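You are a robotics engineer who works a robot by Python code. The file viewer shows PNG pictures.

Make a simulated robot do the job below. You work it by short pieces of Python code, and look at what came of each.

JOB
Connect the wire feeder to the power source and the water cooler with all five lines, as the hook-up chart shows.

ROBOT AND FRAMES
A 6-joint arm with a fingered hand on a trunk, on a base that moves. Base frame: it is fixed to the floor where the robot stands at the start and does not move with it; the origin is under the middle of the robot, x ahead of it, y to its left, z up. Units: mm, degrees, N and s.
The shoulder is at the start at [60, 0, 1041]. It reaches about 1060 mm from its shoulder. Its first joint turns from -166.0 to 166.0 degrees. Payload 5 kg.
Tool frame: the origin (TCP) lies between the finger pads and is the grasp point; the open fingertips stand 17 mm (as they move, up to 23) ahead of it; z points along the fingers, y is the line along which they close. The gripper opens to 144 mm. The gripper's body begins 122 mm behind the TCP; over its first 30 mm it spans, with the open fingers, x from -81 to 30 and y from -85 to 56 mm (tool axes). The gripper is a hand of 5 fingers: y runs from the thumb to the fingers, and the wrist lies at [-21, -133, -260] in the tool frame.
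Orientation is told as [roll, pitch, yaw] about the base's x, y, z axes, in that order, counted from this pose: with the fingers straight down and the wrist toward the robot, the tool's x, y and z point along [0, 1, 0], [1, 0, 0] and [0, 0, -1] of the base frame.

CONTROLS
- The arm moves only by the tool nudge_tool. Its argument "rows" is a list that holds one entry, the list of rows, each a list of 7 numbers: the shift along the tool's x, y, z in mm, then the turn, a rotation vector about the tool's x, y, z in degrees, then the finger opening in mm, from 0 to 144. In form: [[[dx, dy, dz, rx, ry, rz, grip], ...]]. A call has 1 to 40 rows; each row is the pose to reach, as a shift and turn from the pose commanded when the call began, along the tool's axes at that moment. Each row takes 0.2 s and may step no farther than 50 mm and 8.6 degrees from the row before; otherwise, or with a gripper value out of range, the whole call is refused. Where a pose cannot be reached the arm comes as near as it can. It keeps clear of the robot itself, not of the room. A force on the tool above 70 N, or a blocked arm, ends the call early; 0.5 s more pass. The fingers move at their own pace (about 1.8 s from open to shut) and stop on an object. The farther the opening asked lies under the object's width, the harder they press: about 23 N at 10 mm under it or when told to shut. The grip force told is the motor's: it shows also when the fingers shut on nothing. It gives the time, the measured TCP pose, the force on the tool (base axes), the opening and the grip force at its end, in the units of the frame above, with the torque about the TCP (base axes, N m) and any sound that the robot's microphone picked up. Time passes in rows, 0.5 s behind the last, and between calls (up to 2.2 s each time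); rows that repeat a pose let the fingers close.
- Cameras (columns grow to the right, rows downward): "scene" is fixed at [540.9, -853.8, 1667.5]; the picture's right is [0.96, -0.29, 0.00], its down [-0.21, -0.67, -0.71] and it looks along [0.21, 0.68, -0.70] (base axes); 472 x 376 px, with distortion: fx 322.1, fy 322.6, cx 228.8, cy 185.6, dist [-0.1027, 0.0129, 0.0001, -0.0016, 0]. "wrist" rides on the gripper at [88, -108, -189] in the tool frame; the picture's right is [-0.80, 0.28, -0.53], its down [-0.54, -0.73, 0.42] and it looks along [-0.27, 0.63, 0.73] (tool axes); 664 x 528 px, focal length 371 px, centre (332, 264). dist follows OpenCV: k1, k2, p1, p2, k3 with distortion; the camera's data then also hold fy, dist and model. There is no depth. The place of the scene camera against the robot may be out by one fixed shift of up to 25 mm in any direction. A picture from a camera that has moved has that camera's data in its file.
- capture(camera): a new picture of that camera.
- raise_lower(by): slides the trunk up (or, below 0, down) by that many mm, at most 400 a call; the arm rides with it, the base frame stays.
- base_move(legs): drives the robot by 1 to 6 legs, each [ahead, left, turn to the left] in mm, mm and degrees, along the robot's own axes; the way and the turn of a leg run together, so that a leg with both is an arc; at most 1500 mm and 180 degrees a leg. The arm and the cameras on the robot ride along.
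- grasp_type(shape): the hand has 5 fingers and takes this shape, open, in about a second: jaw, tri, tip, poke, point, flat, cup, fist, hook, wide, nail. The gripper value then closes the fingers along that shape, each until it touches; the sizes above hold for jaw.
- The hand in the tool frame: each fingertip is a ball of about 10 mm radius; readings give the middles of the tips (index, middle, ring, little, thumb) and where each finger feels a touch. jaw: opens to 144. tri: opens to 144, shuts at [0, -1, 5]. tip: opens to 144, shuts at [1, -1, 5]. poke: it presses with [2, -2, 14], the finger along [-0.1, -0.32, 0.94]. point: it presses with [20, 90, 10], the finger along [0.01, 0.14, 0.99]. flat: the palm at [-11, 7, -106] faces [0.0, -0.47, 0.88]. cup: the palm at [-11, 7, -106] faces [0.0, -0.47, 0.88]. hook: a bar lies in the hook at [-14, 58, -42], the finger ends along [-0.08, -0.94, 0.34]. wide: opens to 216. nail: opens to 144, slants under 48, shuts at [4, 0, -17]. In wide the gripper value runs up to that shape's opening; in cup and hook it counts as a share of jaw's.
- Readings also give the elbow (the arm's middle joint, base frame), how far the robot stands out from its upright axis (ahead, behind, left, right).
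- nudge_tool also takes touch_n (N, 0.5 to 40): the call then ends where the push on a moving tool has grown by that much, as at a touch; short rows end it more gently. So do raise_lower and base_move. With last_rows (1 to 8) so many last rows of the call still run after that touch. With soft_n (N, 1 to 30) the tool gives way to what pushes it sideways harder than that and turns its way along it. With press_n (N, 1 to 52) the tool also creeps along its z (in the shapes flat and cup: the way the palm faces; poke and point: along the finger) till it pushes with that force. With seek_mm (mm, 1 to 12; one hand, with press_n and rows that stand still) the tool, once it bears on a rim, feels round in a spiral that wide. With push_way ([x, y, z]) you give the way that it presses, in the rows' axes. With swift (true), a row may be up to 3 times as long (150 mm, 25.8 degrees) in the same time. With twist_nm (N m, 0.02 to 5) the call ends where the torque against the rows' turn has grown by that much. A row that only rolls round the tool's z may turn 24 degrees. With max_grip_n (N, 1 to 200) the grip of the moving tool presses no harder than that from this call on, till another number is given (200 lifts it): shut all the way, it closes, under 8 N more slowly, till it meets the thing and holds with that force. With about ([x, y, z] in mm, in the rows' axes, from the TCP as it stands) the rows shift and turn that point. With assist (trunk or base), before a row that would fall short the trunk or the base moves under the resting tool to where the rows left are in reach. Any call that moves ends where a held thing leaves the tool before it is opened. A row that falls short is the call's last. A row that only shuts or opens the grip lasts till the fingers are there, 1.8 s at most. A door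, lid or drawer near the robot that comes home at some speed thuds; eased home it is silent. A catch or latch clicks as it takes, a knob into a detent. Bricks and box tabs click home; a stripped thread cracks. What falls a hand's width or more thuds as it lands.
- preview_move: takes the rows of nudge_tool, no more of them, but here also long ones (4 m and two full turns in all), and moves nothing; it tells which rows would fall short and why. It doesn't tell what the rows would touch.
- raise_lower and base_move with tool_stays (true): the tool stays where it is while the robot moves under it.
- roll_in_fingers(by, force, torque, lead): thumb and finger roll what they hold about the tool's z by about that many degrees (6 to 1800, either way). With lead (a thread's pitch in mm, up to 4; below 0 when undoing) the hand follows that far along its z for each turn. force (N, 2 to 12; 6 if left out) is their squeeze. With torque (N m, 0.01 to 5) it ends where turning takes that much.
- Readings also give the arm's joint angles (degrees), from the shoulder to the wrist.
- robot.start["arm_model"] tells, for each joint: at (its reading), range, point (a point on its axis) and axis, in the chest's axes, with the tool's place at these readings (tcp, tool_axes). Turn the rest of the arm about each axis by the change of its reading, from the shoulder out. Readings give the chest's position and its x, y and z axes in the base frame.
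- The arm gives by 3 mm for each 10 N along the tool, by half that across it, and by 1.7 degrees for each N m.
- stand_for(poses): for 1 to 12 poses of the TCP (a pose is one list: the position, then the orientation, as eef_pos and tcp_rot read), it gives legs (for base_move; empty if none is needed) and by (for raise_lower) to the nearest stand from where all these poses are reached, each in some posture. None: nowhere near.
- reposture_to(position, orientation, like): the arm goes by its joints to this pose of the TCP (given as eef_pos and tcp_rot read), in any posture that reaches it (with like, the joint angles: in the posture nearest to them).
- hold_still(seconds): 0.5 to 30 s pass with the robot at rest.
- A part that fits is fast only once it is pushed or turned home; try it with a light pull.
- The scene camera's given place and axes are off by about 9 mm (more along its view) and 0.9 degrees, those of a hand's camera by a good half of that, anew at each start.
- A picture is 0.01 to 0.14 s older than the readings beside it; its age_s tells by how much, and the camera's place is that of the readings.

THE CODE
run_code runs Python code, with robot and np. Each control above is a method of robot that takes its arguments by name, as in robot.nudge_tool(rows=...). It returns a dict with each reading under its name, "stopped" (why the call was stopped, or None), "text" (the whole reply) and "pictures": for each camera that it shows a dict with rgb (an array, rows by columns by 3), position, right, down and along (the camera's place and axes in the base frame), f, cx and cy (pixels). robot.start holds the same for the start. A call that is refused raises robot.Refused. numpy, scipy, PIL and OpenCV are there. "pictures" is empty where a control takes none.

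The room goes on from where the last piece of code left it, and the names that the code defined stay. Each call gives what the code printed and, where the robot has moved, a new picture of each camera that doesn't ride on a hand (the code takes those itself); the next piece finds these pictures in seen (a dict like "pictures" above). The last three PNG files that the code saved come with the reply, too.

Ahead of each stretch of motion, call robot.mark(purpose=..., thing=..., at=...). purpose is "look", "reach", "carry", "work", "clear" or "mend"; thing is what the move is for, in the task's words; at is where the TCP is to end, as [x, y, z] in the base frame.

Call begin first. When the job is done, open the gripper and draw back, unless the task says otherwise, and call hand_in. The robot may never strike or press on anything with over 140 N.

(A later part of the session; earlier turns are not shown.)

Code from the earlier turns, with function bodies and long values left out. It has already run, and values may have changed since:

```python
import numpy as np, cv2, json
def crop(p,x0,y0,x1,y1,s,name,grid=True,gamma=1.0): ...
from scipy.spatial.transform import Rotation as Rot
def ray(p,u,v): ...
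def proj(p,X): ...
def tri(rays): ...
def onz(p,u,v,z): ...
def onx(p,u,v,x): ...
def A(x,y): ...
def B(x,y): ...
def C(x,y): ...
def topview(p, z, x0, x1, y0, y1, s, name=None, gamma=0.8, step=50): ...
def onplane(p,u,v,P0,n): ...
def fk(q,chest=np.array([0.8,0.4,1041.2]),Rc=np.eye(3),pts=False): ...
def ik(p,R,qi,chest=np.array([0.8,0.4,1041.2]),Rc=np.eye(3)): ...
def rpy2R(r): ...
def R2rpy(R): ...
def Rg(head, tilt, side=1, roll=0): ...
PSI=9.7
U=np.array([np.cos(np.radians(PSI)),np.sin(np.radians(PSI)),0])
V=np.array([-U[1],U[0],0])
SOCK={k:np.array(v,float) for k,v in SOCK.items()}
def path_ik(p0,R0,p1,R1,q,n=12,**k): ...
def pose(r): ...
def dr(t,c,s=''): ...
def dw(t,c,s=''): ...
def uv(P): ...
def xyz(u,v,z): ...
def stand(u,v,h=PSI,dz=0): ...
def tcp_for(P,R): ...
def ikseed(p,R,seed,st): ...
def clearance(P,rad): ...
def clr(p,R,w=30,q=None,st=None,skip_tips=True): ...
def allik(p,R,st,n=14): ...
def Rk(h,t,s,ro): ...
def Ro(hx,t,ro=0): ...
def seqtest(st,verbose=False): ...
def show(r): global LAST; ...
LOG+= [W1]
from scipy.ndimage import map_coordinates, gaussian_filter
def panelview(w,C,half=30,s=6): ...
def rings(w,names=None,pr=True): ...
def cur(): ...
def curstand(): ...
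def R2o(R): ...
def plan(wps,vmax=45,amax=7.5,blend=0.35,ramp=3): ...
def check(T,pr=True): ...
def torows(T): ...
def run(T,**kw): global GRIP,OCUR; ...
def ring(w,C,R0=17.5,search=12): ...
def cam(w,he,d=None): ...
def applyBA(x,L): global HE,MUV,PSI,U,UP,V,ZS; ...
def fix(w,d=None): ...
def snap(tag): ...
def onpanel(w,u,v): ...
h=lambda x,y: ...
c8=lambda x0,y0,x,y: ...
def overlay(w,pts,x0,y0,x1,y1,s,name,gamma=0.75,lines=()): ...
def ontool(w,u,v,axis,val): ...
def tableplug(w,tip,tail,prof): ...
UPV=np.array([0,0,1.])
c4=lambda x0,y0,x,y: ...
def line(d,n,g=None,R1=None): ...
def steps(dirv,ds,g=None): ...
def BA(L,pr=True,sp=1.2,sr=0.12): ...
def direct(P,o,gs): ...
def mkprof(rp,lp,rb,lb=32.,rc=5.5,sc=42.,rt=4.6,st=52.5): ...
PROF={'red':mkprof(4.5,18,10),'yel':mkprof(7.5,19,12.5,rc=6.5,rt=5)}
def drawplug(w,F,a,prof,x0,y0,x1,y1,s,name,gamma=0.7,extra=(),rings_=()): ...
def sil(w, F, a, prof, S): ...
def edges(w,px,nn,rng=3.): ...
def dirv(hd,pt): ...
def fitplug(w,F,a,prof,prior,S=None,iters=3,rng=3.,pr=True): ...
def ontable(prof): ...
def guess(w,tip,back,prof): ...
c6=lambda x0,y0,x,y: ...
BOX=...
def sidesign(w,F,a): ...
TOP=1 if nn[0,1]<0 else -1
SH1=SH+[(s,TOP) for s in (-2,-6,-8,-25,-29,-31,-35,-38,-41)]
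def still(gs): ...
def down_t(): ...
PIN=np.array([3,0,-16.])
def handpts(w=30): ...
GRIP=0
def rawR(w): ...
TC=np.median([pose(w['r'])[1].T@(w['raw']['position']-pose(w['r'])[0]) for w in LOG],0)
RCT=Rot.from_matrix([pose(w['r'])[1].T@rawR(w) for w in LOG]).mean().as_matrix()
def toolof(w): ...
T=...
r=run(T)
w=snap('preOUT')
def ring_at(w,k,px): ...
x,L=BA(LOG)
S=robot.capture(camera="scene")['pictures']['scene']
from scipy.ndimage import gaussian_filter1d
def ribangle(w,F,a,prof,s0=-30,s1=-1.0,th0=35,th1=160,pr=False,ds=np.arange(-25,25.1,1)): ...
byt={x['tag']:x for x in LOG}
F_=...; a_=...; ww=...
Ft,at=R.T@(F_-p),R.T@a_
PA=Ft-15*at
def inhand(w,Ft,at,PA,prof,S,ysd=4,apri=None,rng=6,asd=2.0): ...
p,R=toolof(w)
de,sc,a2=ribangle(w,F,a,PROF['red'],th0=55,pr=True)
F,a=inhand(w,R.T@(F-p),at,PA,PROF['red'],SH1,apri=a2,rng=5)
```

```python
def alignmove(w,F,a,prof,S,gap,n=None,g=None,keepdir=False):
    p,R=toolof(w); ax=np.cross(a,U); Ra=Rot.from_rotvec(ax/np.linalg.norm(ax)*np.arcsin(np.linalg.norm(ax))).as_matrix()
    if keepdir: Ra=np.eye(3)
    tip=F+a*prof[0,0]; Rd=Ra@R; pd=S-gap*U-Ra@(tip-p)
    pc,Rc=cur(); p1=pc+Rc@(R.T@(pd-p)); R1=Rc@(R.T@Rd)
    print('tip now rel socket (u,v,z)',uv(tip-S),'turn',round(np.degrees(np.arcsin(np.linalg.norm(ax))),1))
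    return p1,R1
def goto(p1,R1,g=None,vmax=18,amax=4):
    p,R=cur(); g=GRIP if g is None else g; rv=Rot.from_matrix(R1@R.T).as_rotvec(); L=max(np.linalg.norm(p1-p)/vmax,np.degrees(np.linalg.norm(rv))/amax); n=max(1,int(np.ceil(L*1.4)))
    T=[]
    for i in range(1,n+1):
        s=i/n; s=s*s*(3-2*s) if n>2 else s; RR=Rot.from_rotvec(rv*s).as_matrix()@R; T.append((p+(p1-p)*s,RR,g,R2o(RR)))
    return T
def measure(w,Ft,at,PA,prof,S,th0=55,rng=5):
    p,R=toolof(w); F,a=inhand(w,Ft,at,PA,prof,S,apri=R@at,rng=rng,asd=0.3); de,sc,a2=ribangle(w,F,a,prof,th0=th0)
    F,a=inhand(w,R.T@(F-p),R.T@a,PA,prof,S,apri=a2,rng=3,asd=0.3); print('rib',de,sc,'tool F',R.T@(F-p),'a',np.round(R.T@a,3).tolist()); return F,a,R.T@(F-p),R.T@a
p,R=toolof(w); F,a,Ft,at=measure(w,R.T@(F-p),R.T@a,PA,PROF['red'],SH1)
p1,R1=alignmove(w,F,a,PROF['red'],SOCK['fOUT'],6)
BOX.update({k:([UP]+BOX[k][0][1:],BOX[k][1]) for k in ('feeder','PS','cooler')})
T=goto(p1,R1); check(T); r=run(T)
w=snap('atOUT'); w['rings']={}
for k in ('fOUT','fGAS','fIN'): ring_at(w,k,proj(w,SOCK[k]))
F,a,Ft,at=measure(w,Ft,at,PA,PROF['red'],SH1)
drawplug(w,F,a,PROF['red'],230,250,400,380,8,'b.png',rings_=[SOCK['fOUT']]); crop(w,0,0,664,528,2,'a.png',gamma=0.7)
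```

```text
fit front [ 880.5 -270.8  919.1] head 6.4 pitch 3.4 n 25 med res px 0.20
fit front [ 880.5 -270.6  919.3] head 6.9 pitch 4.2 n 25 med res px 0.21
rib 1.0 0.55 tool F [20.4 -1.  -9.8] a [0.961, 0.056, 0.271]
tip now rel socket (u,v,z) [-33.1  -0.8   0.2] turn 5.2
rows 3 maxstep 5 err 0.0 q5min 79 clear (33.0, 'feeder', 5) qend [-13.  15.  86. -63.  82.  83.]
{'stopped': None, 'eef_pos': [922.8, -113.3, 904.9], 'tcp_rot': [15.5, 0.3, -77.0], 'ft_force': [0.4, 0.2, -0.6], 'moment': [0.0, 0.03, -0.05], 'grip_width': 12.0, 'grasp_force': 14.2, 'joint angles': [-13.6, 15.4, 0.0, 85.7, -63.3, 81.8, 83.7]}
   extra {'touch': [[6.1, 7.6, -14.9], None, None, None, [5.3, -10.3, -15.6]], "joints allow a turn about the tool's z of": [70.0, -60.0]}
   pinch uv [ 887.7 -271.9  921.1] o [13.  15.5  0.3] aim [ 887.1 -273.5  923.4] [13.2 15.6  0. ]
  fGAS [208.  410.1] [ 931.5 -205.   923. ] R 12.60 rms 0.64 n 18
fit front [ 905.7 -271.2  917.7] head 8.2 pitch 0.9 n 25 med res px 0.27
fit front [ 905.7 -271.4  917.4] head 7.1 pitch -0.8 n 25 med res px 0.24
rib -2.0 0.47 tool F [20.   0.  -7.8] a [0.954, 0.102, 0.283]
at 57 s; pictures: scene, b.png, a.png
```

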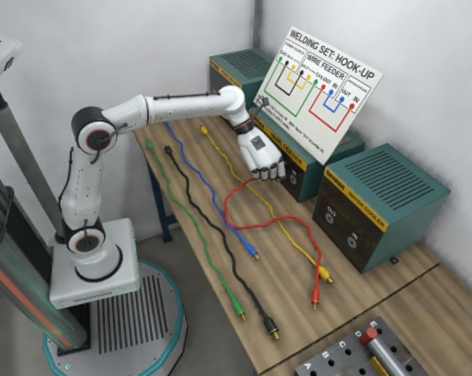

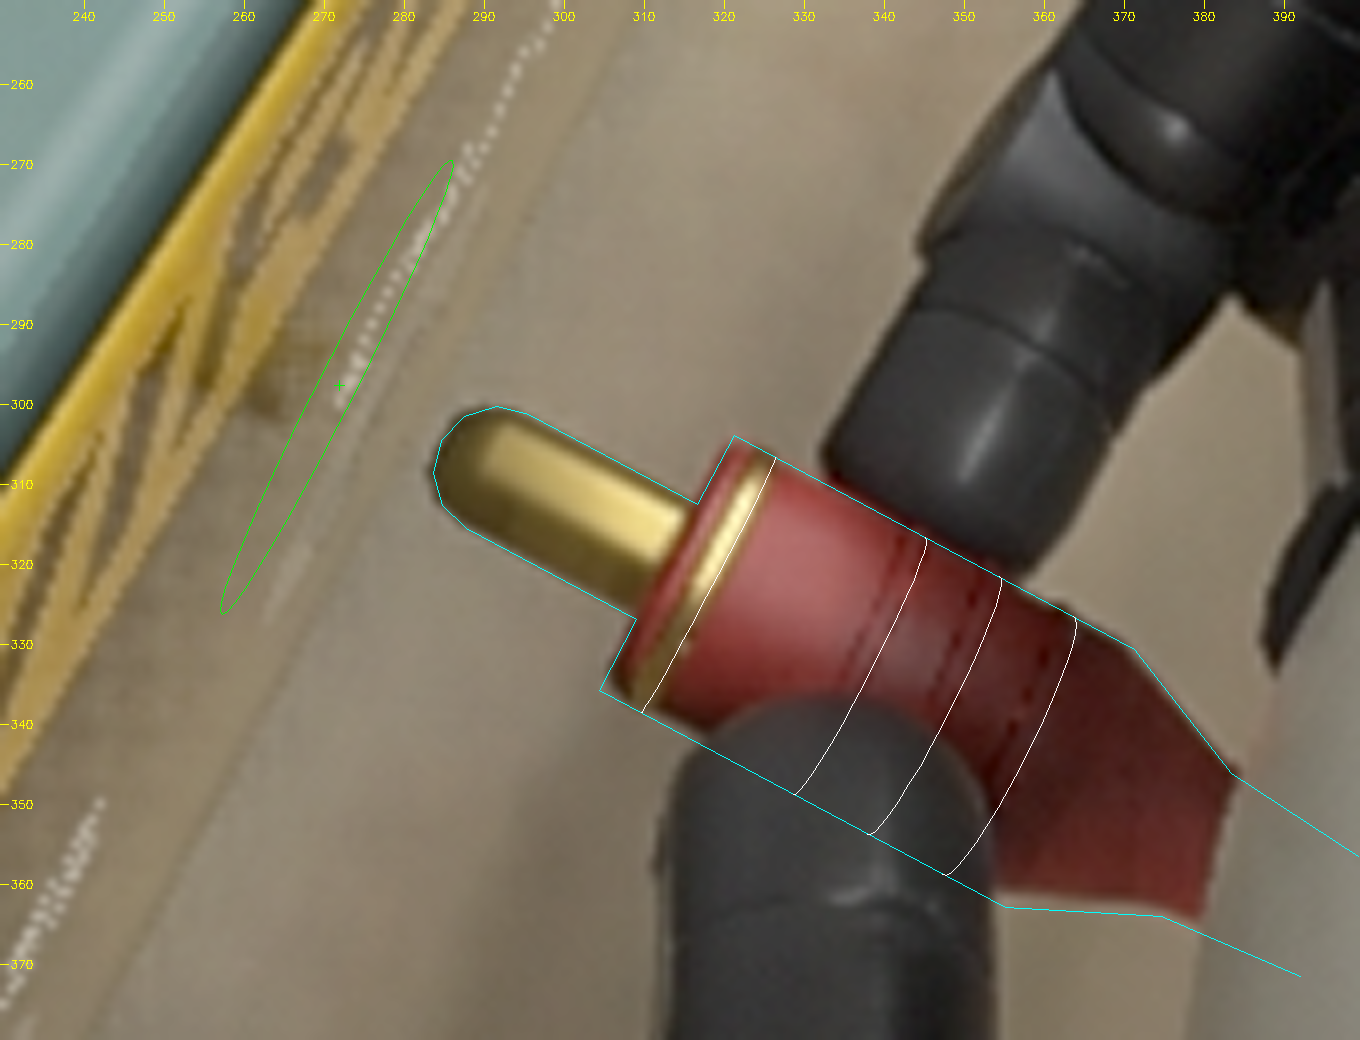

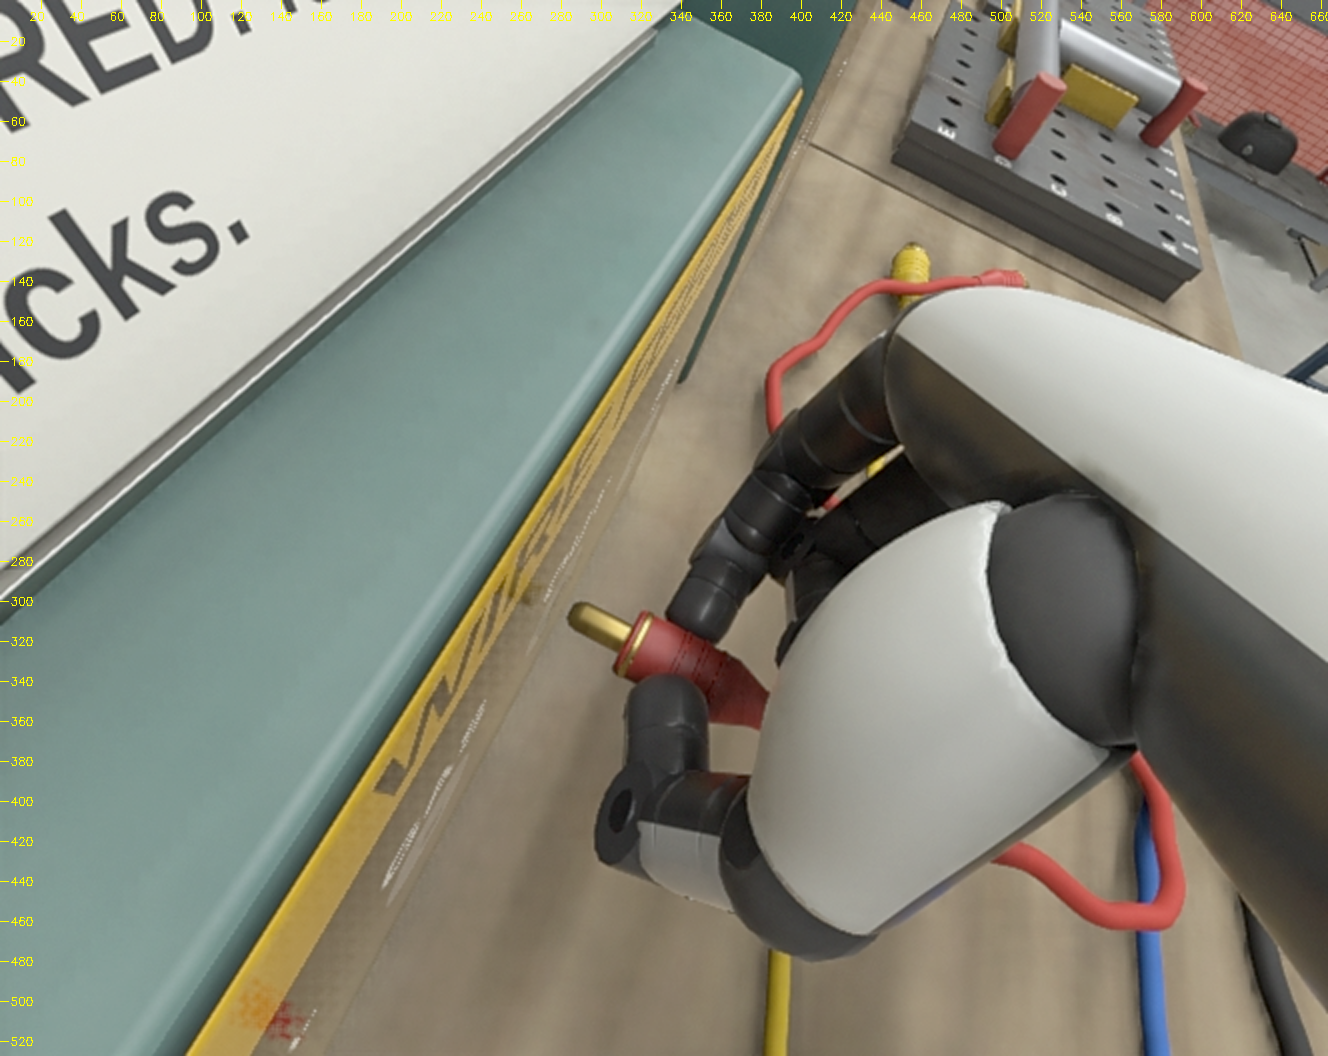

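```python
robot.mark(purpose="work",thing="red line, left plug into wire feeder OUT",at=(SOCK['fOUT']-15*U).tolist())
p,R=cur(); o=R2o(R); P0=p.copy()
T=[(p+UPV*2.6-V*0.5+U*s,R,0,o) for s in (1,3,5,7,9,11,13,15,17,19,21,23,25)]
r=run(T,touch_n=5); print(uv(cur()[0]-P0), r['text'][-300:])
w=snap('inOUT'); crop(w,230,250,400,380,8,'b.png',gamma=0.7)
```

```text
{'stopped': "stopped in row 6: the force on the tool changed by as much as was asked; the commanded pose now lies on the row's line, as far along as the tool got", 'eef_pos': [929.8, -112.0, 907.4], 'tcp_rot': [15.7, 0.3, -77.1], 'ft_force': [-0.5, 0.5, 0.6], 'moment': [-0.01, -0.05, -0.04], 'grip_width': 12.6, 'grasp_force': 16.0, 'joint angles': [-13.6, 16.1, 0.0, 84.4, -63.4, 82.1, 83.4]}
   extra {'touch': [[3.9, 8.5, -15.5], None, None, None, [3.1, -10.9, -16.5]], "joints allow a turn about the tool's z of": [60.0, -60.0], 'stopped in row 6': "the force on the tool changed by as much as was asked; the commanded pose now lies on the row's line, as far along as the tool got"}
   pinch uv [ 894.8 -271.9  923.6] o [12.9 15.7  0.3] aim [ 912.7 -272.4  923.7] [13.  15.5  0.3]
[7.1 0.1 2.5]  [730.0, 319.0, 319.0, 319.0]
chest position: [217.6, -129.7, 861.4]
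chest axes: [[1.0, -0.003, -0.0011], [0.003, 1.0, -0.0007], [0.0011, 0.0007, 1.0]]
stopped in row 6: the force on the tool changed by as much as was asked; the commanded pose now lies on the row's line, as far along as the tool got
at 59 s; pictures: scene, b.png
```

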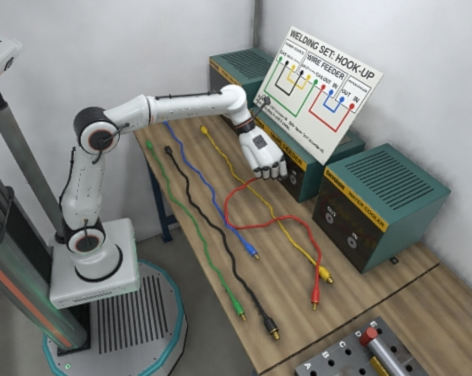

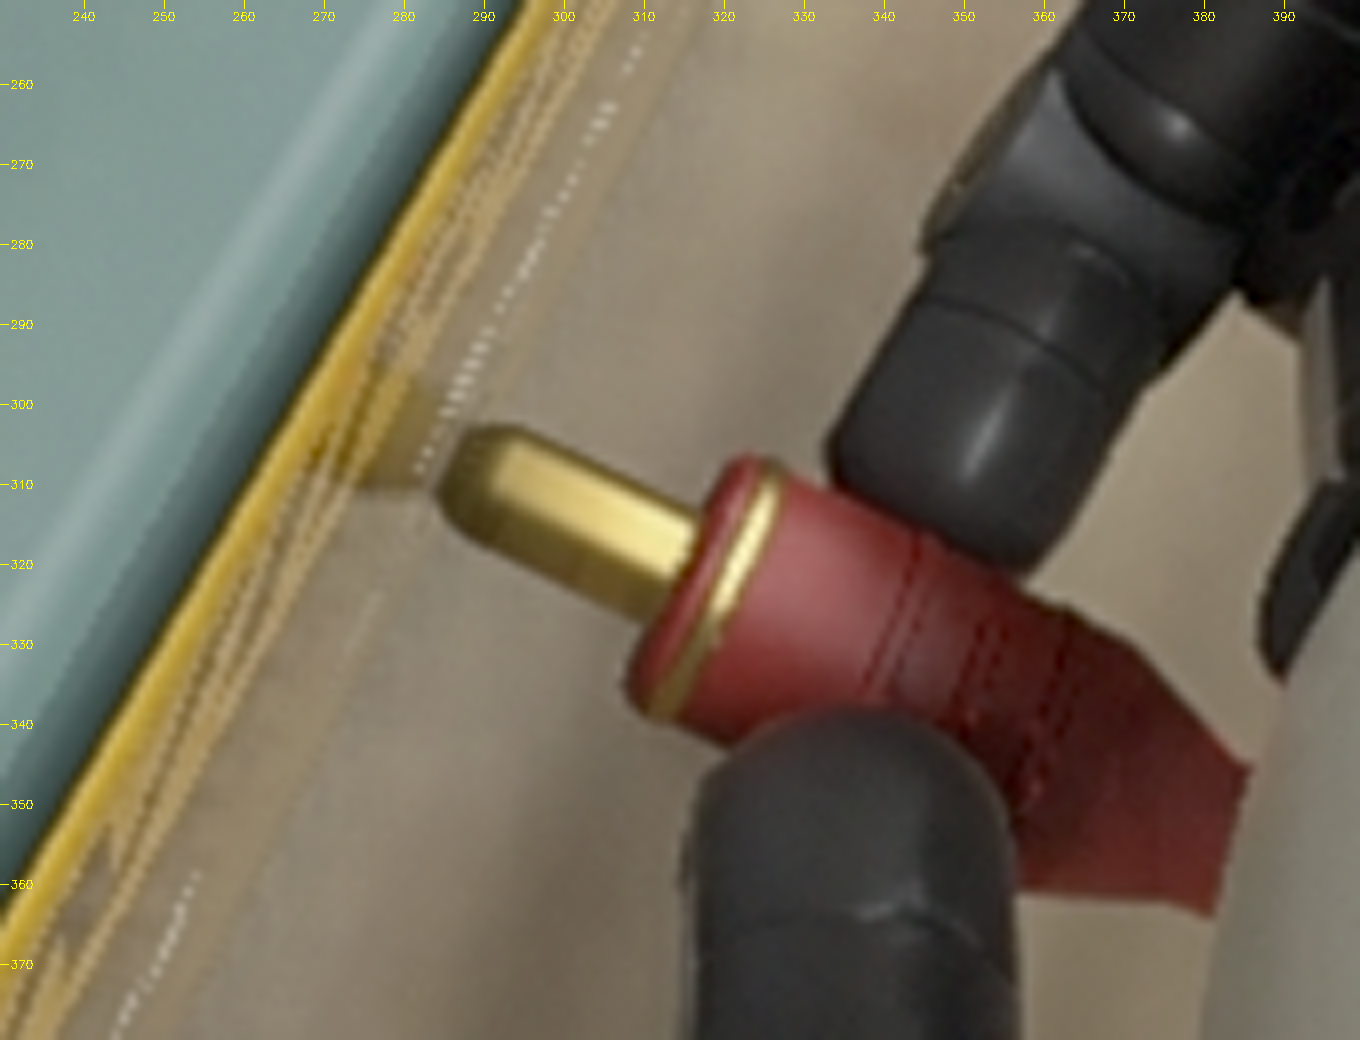

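```python
def enh(w,x0,y0,x1,y1,s,name,lo=None,hi=None,marks=()):
    im=w['rgb'].astype(np.float32); sub=im[y0:y1,x0:x1]; b=sub[...,2]-0.6*sub[...,0]
    lo=np.percentile(b,20) if lo is None else lo; hi=np.percentile(b,99) if hi is None else hi
    b=np.clip((b-lo)/(hi-lo),0,1)*255; ww=dict(w); ww['rgb']=np.zeros_like(w['rgb']); ww['rgb'][y0:y1,x0:x1]=b[...,None].astype(np.uint8); crop(ww,x0,y0,x1,y1,s,name)
enh(w,250,260,330,350,12,'a.png'); enh(LOG[-2],240,250,320,340,12,'c.png')
F,a,Ft,at=measure(w,Ft,at,PA,PROF['red'],SH1); print(uv(F+18*a-SOCK['fOUT']))
drawplug(w,F,a,PROF['red'],250,260,400,380,9,'b.png',rings_=[SOCK['fOUT']])
```

```text
fit front [ 911.4 -271.2  920.1] head 8.2 pitch -1.3 n 25 med res px 0.23
fit front [ 911.4 -271.2  920.2] head 8.7 pitch -0.5 n 25 med res px 0.21
rib 1.0 0.45 tool F [18.9 -0.5 -8. ] a [0.957, 0.074, 0.281]
[-2.2 -0.8 -0.4]
at 59 s; pictures: a.png, c.png, b.png
```

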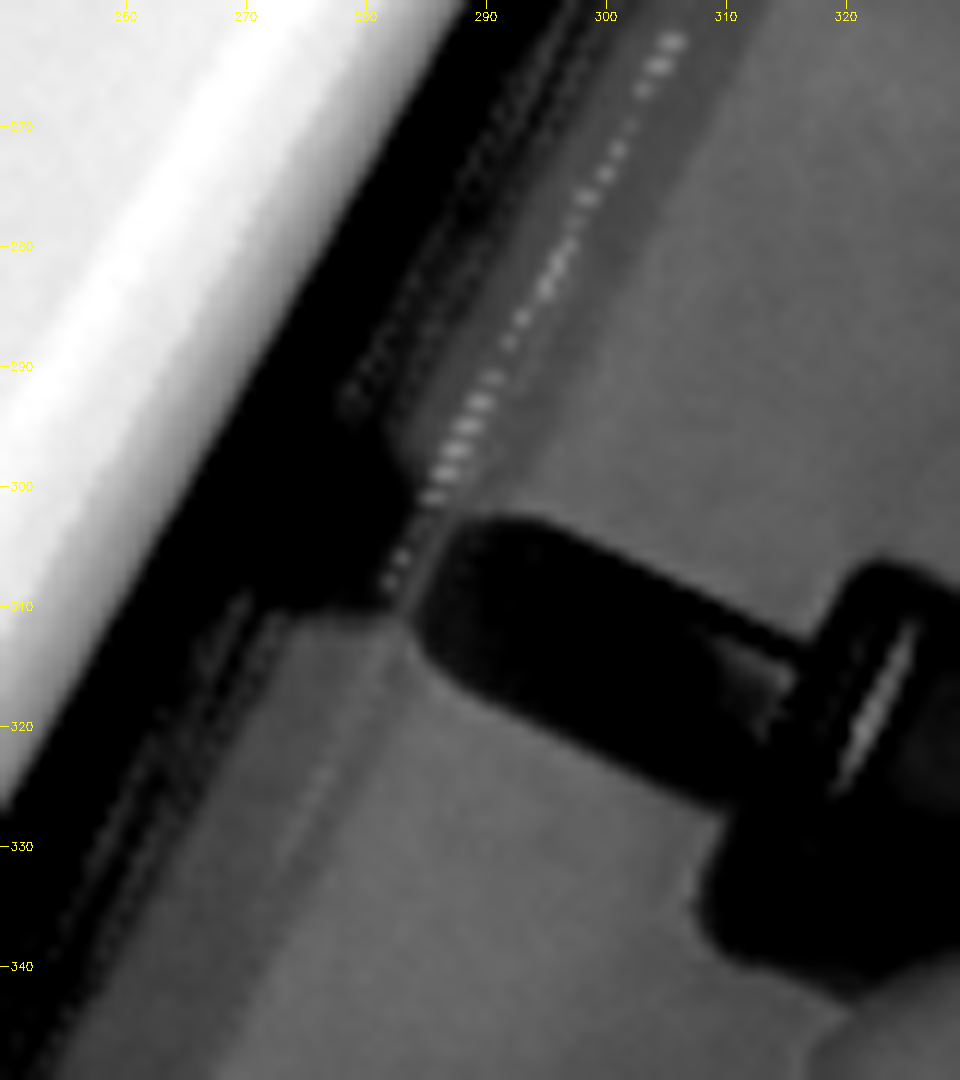

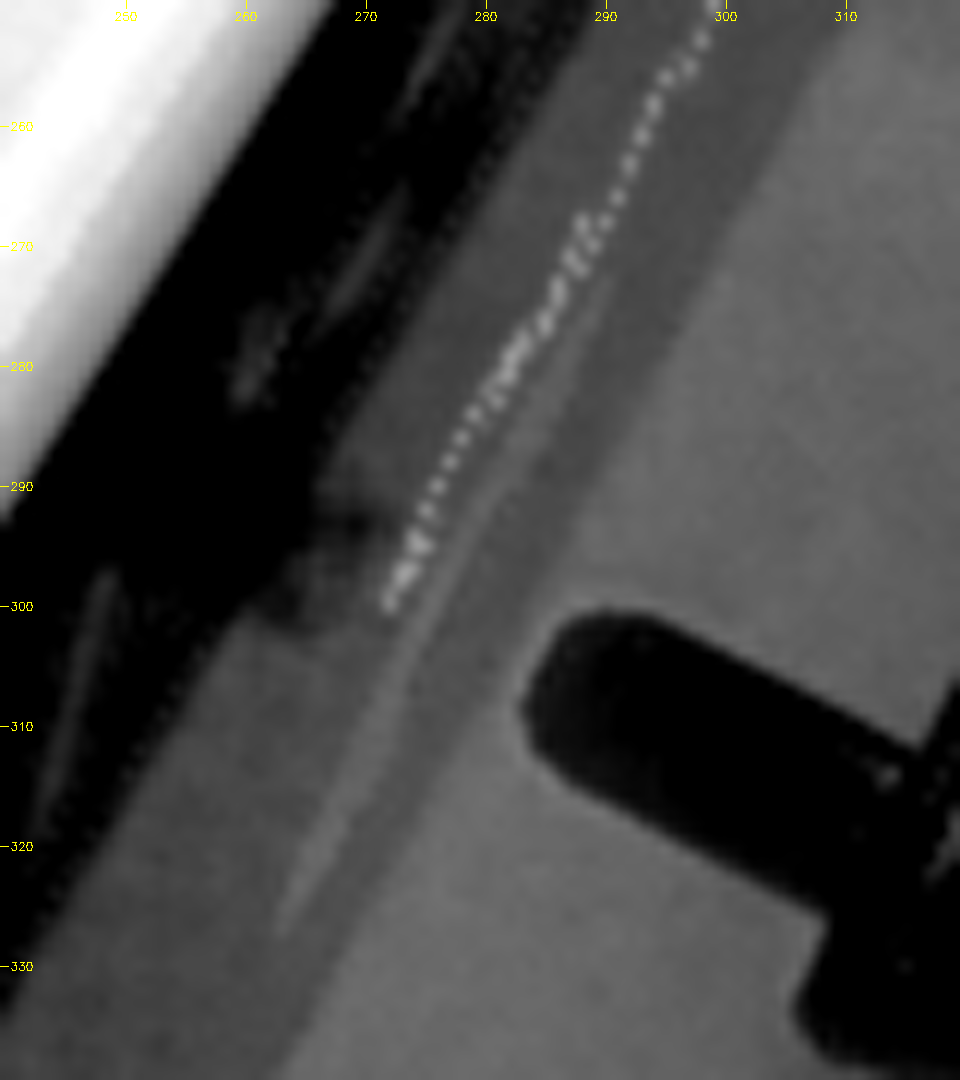

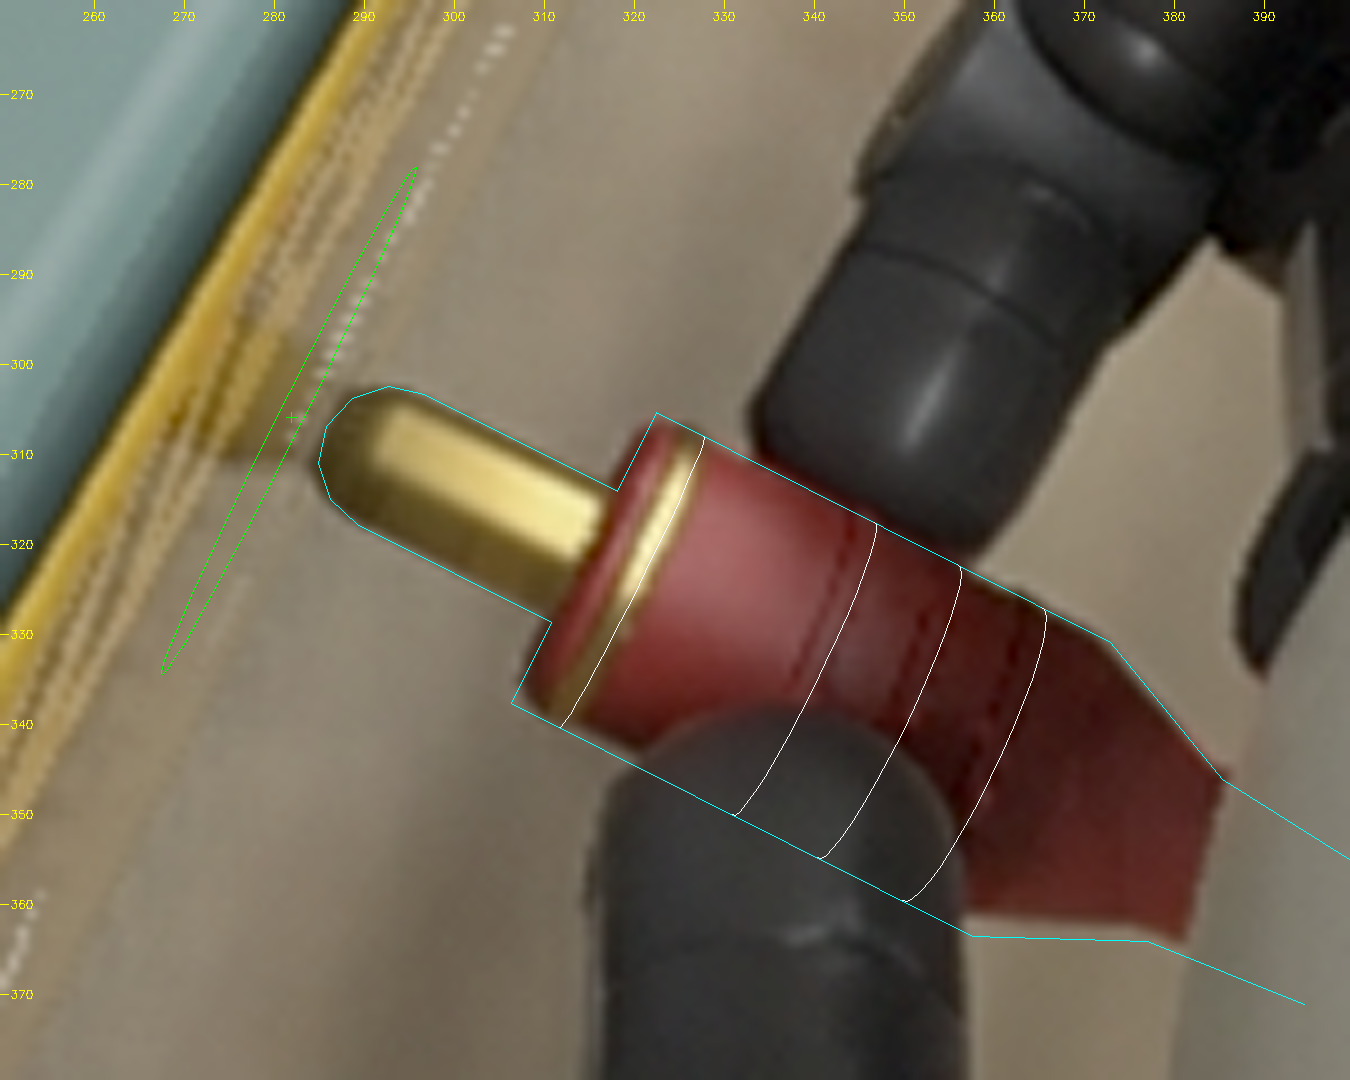

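```python
def way(d): return (cur()[1].T@np.array(d,float)).tolist()
P1=cur()[0].copy()
r=robot.nudge_tool(rows=still([0]),press_n=5,push_way=way(U),seek_mm=4); show(r); print(uv(cur()[0]-P1)); print(r['text'][-500:])
w=snap('seekOUT'); crop(w,230,250,400,380,8,'b.png',gamma=0.7)
```

```text
{'stopped': 'stopped in row 1: it sank and bears again, or is held from two sides; the commanded pose is now the measured one', 'eef_pos': [935.9, -111.1, 909.3], 'tcp_rot': [16.5, 0.5, -76.7], 'ft_force': [-2.1, -0.5, -1.0], 'moment': [0.01, 0.02, -0.05], 'grip_width': 12.2, 'grasp_force': 23.0, 'joint angles': [-13.5, 16.6, 0.0, 83.6, -63.1, 81.6, 83.5]}
   extra {'mean force': [-1.98, 0.32, -0.11], 'touch': [[3.9, 7.4, -14.4], None, None, None, [3.0, -11.7, -16.4]], "joints allow a turn about the tool's z of": [60.0, -60.0], 'the tool went since the first touch': [6.2, 2.2, 1.7], 'stopped in row 1': 'it sank and bears again, or is held from two sides; the commanded pose is now the measured one'}
[ 6.2 -0.2  1.9]
w: [412.1, -98.7, 1186.9]
joints allow a turn about the tool's z of: [60.0, -60.0]
the tool went since the first touch: [6.2, 2.2, 1.7]
trunk travel left (down, up): [-270.0, 320.0]
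robot x, y, heading: [217.8, -133.1, -0.1]
stands out: [736.0, 319.0, 319.0, 319.0]
chest position: [217.6, -129.8, 861.4]
chest axes: [[1.0, -0.003, -0.0011], [0.003, 1.0, -0.0006], [0.0011, 0.0006, 1.0]]
stopped in row 1: it sank and bears again, or is held from two sides; the commanded pose is now the measured one
at 63 s; pictures: scene, b.png
```

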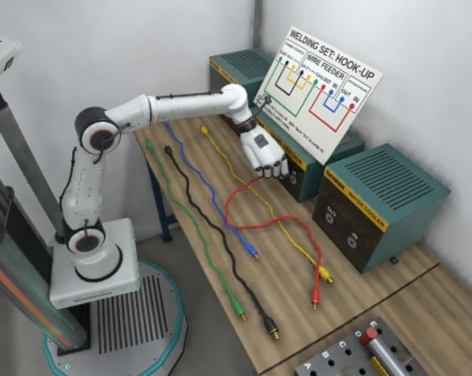

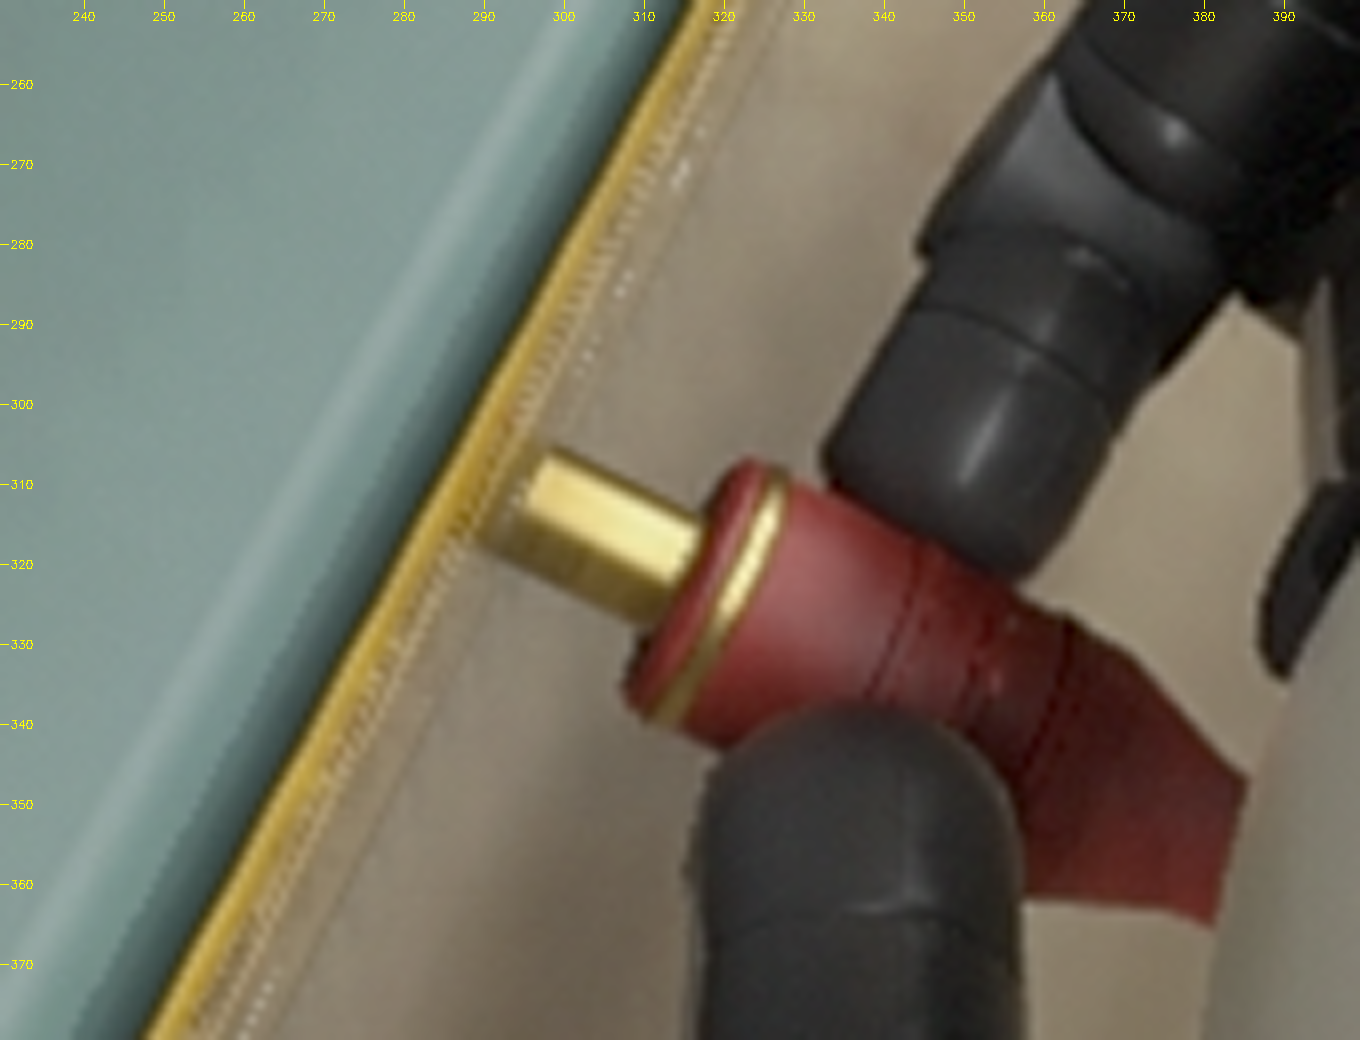

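```python
P2=cur()[0].copy()
r=run(steps(U,[2,4,6,8,10,12,13.5,15,16]),touch_n=18); print(uv(cur()[0]-P2)); print(r['text'])
w=snap('pushOUT'); crop(w,230,250,400,380,8,'b.png',gamma=0.7)
```

```text
{'stopped': "stopped in row 9: the force on the tool changed by as much as was asked; the commanded pose now lies on the row's line, as far along as the tool got", 'eef_pos': [944.5, -108.7, 913.4], 'tcp_rot': [16.7, 0.4, -76.6], 'ft_force': [-7.7, -0.1, 1.9], 'moment': [0.03, -0.07, -0.05], 'grip_width': 11.2, 'grasp_force': 22.4, 'joint angles': [-13.5, 18.3, 0.0, 80.9, -63.1, 82.3, 82.7]}
   extra {'touch': [[3.2, 8.3, -13.2], None, None, None, [-0.4, -11.3, -15.2]], "joints allow a turn about the tool's z of": [60.0, -60.0], 'stopped in row 9': "the force on the tool changed by as much as was asked; the commanded pose now lies on the row's line, as far along as the tool got"}
   pinch uv [ 909.6 -271.2  929.6] o [13.4 16.7  0.4] aim [ 916.8 -272.1  925.5] [13.3 16.5  0.5]
[8.9 0.9 4.1]
time_s: 65.5
eef_pos: [944.5, -108.7, 913.4]
tcp_rot: [16.7, 0.4, -76.6]
ft_force: [-7.7, -0.1, 1.9]
moment: [0.03, -0.07, -0.05]
grip_width: 11.2
grasp_force: 22.4
shape: nail
fingertips: [[4.4, 15.2, -16.6], [-12.1, -2.6, -83.7], [-35.3, -4.5, -93.8], [-53.6, -7.7, -101.2], [0.5, -18.8, -18.0]]
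touch: [[3.2, 8.3, -13.2], -, -, -, [-0.4, -11.3, -15.2]]
joint angles: [-13.5, 18.3, 0.0, 80.9, -63.1, 82.3, 82.7]
elbow: [417.9, -99.7, 1185.9]
joints allow a turn about the tool's z of: [60.0, -60.0]
trunk travel left (down, up): [-270.0, 320.0]
robot x, y, heading: [218.0, -133.1, -0.1]
stands out: [747.0, 319.0, 319.0, 319.0]
chest position: [217.3, -129.7, 861.4]
chest axes: [[1.0, -0.003, -0.0006], [0.003, 1.0, -0.0006], [0.0006, 0.0006, 1.0]]
stopped in row 9: the force on the tool changed by as much as was asked; the commanded pose now lies on the row's line, as far along as the tool got
at 66 s; pictures: scene, b.png
```

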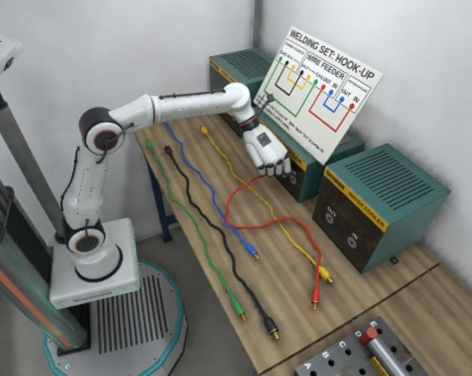

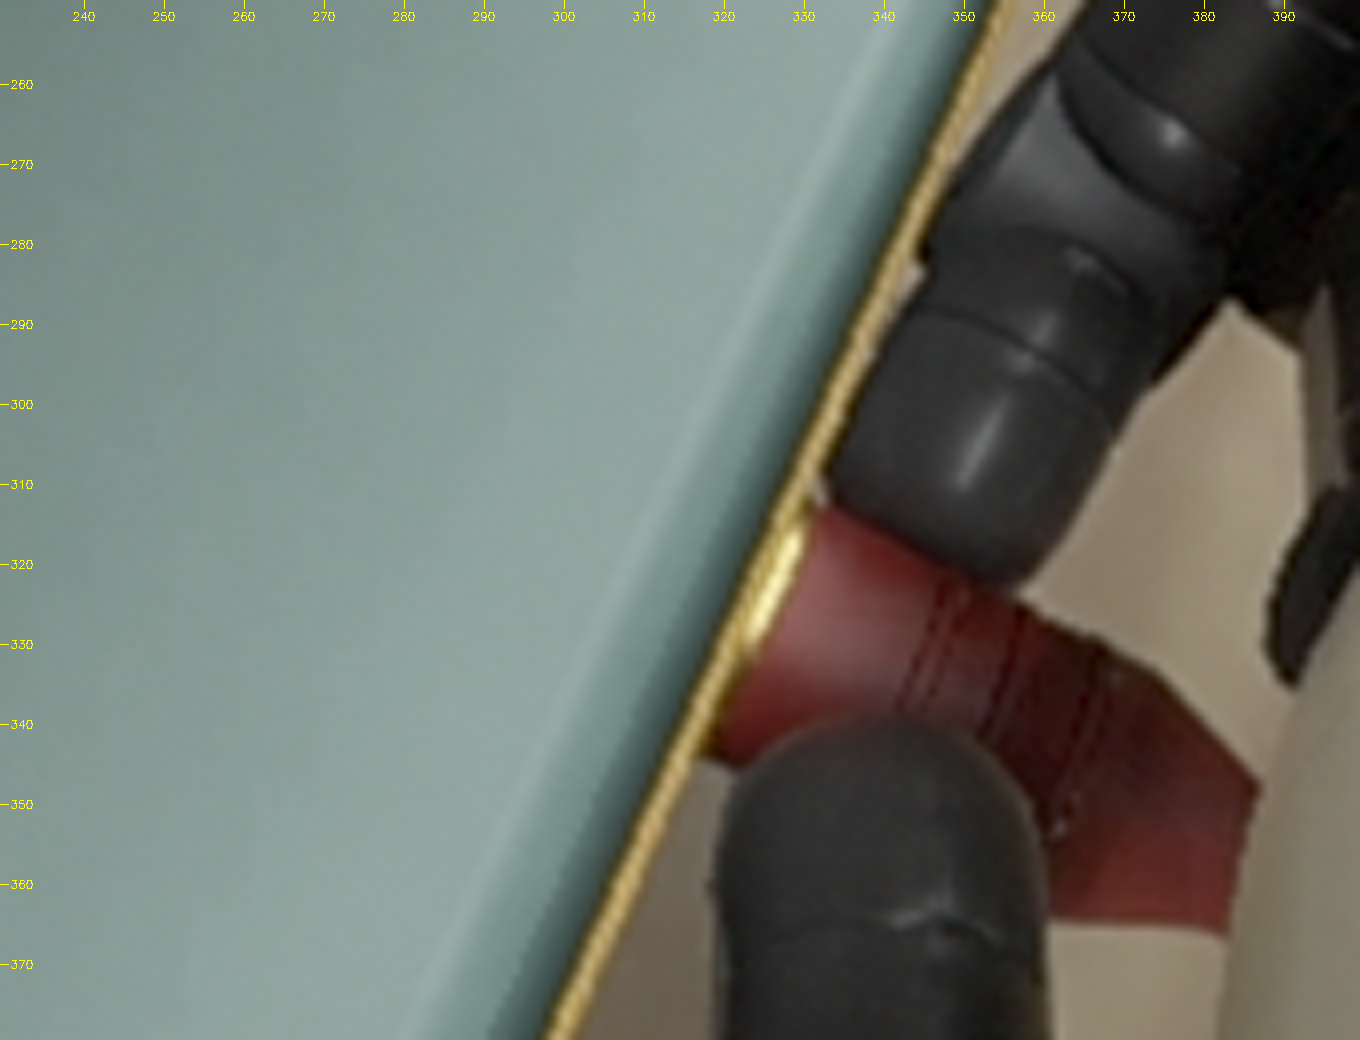

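```python
for ww in LOG[-5:]:
    rr=ww['r']; pf,Rf=fk(np.array(rr['joint angles']),np.array(rr['chest position']),np.array(rr['chest axes']).T); pt,Rt=toolof(ww); pr_,Rr=pose(rr)
    print(ww['tag'],'fk',uv(pf+Rf@PIN),'read',uv(pr_+Rr@PIN),'cam',uv(pt+Rt@PIN),R2o(Rt))
SB=[(s,TOP) for s in (-5,-7,-9,-24,-27,-30,-34,-37,-40)]+[(s,-TOP) for s in (-5,-7,-30,-33,-36,-39)]
p,R=toolof(w); F,a=inhand(w,Ft-2.5*at,at,PA+[0,0,2.5],PROF['red'],SB,apri=R@at,rng=4,asd=3)
drawplug(w,F,a,PROF['red'],280,280,400,380,11,'b.png',rings_=[SOCK['fOUT']])
print(ribangle(w,F,a,PROF['red'],s1=-6,th0=55)[:2])
for px in [c8(230,250,1000,5),c8(230,250,808,470),c8(230,250,552,1035)]: print(uv(onz(w,*px,1025)))
S=robot.capture(camera="scene")['pictures']['scene']; crop(S,230,130,320,210,12,'c.png',gamma=0.7)
```

```text
preOUT fk [ 859.  -270.6  919.7] read [ 859.9 -272.3  921. ] cam [ 862.  -271.6  919.2] [10.1 20.  -0.2]
atOUT fk [ 887.5 -270.8  921.9] read [ 887.7 -271.9  921.1] cam [ 887.1 -272.4  920.6] [13.  15.8  0.2]
inOUT fk [ 893.2 -270.6  925.2] read [ 894.8 -271.9  923.6] cam [ 893.9 -272.6  923.5] [13.  15.9  0.3]
seekOUT fk [ 898.9 -270.4  926.7] read [ 900.8 -272.1  925.5] cam [ 899.1 -271.9  925.8] [13.3 16.5  0.4]
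pushOUT fk [ 909.8 -269.3  930.2] read [ 909.6 -271.2  929.6] cam [ 910.6 -270.2  928.2] [13.3 16.6  0.4]
fit front [ 741.9 -263.6  920.6] head 8.4 pitch 1.6 n 3 med res px 0.17
(-25.0, np.float64(0.3))
[ 930.4 -240.3 1025. ]
[ 930.1 -218.  1025. ]
[ 930.4 -197.  1025. ]
at 66 s; pictures: b.png, c.png
```

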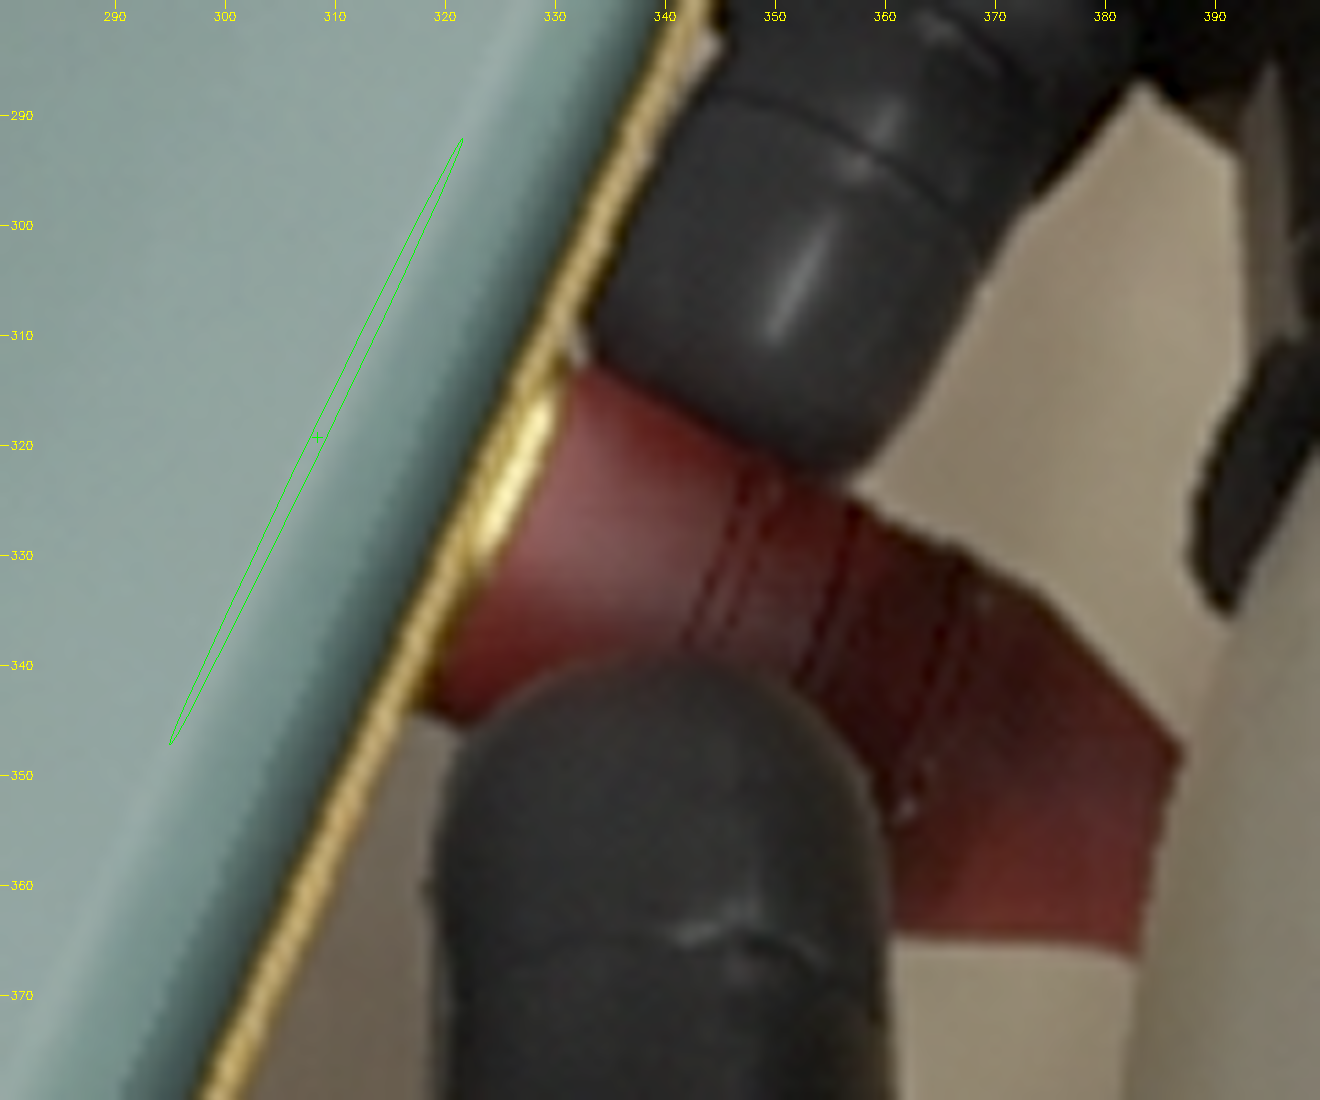

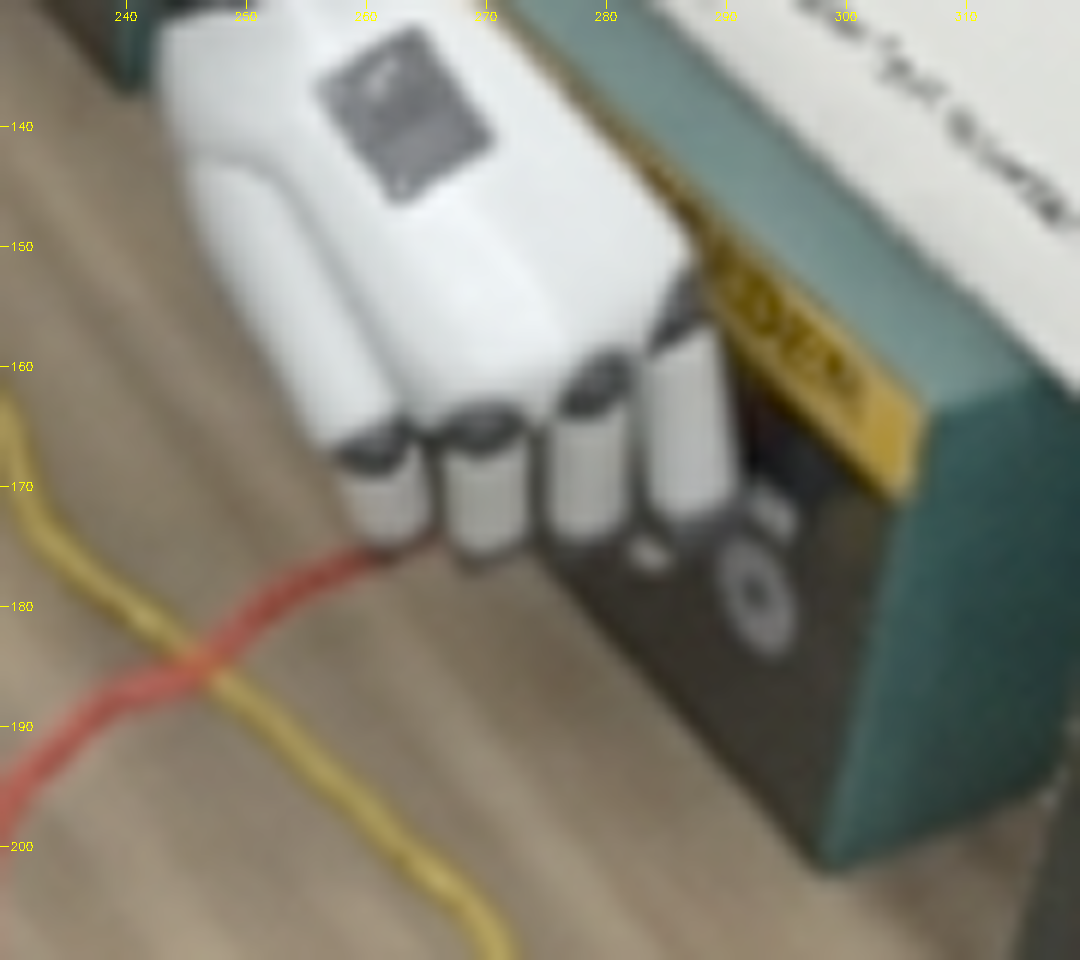

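```python
p,R=cur(); o=R2o(R); P3=p.copy()
T=[(p-UPV*2-V*0.5-U*1,R,0,o),(p-UPV*4-V*1-U*1,R,0,o)]
r=run(T); w=snap('recentre'); crop(w,280,280,400,380,10,'a.png',gamma=0.7); P4=cur()[0].copy()
r=robot.nudge_tool(rows=still([0]*5),press_n=22,push_way=way(U)); show(r); print(uv(cur()[0]-P4),r['fingertips']); print(r['text'][-200:])
w=snap('push2'); crop(w,280,280,400,380,10,'b.png',gamma=0.7)
```

```text
{'stopped': None, 'eef_pos': [946.0, -106.6, 911.4], 'tcp_rot': [16.8, 0.4, -76.6], 'ft_force': [-4.6, 1.8, 8.4], 'moment': [-0.02, -0.05, -0.04], 'grip_width': 13.2, 'grasp_force': 22.8, 'joint angles': [-13.4, 18.3, 0.0, 81.3, -63.1, 81.8, 83.1]}
   extra {'touch': [[4.7, 6.6, -14.2], None, None, None, [1.1, -10.4, -16.3]], "joints allow a turn about the tool's z of": [60.0, -60.0]}
   pinch uv [ 911.4 -269.4  927.6] o [13.4 16.8  0.4] aim [ 908.6 -272.2  925.6] [13.4 16.7  0.4]
{'stopped': None, 'eef_pos': [946.7, -107.5, 911.3], 'tcp_rot': [16.9, 0.4, -76.9], 'ft_force': [-20.1, 0.4, 7.8], 'moment': [0.09, -0.24, -0.13], 'grip_width': 13.6, 'grasp_force': 22.9, 'joint angles': [-13.4, 18.9, 0.0, 80.5, -63.1, 82.0, 83.1]}
   extra {'mean force': [-15.26, 0.98, 7.96], 'touch': [[2.6, 6.6, -14.6], None, None, None, [-0.9, -11.1, -15.5]], "joints allow a turn about the tool's z of": [50.0, -60.0]}
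[ 0.5 -1.  -0.1] [[4.3, 14.1, -17.0], [-12.1, -2.6, -83.7], [-35.3, -4.5, -93.8], [-53.6, -7.7, -101.2], [0.4, -18.7, -19.3]]
, y, heading: [217.6, -133.2, -0.1]
stands out: [749.0, 319.0, 319.0, 319.0]
chest position: [216.4, -131.8, 862.0]
chest axes: [[1.0, -0.0032, 0.0006], [0.0032, 1.0, -0.0006], [-0.0006, 0.0006, 1.0]]
at 67 s; pictures: scene, a.png, b.png
```

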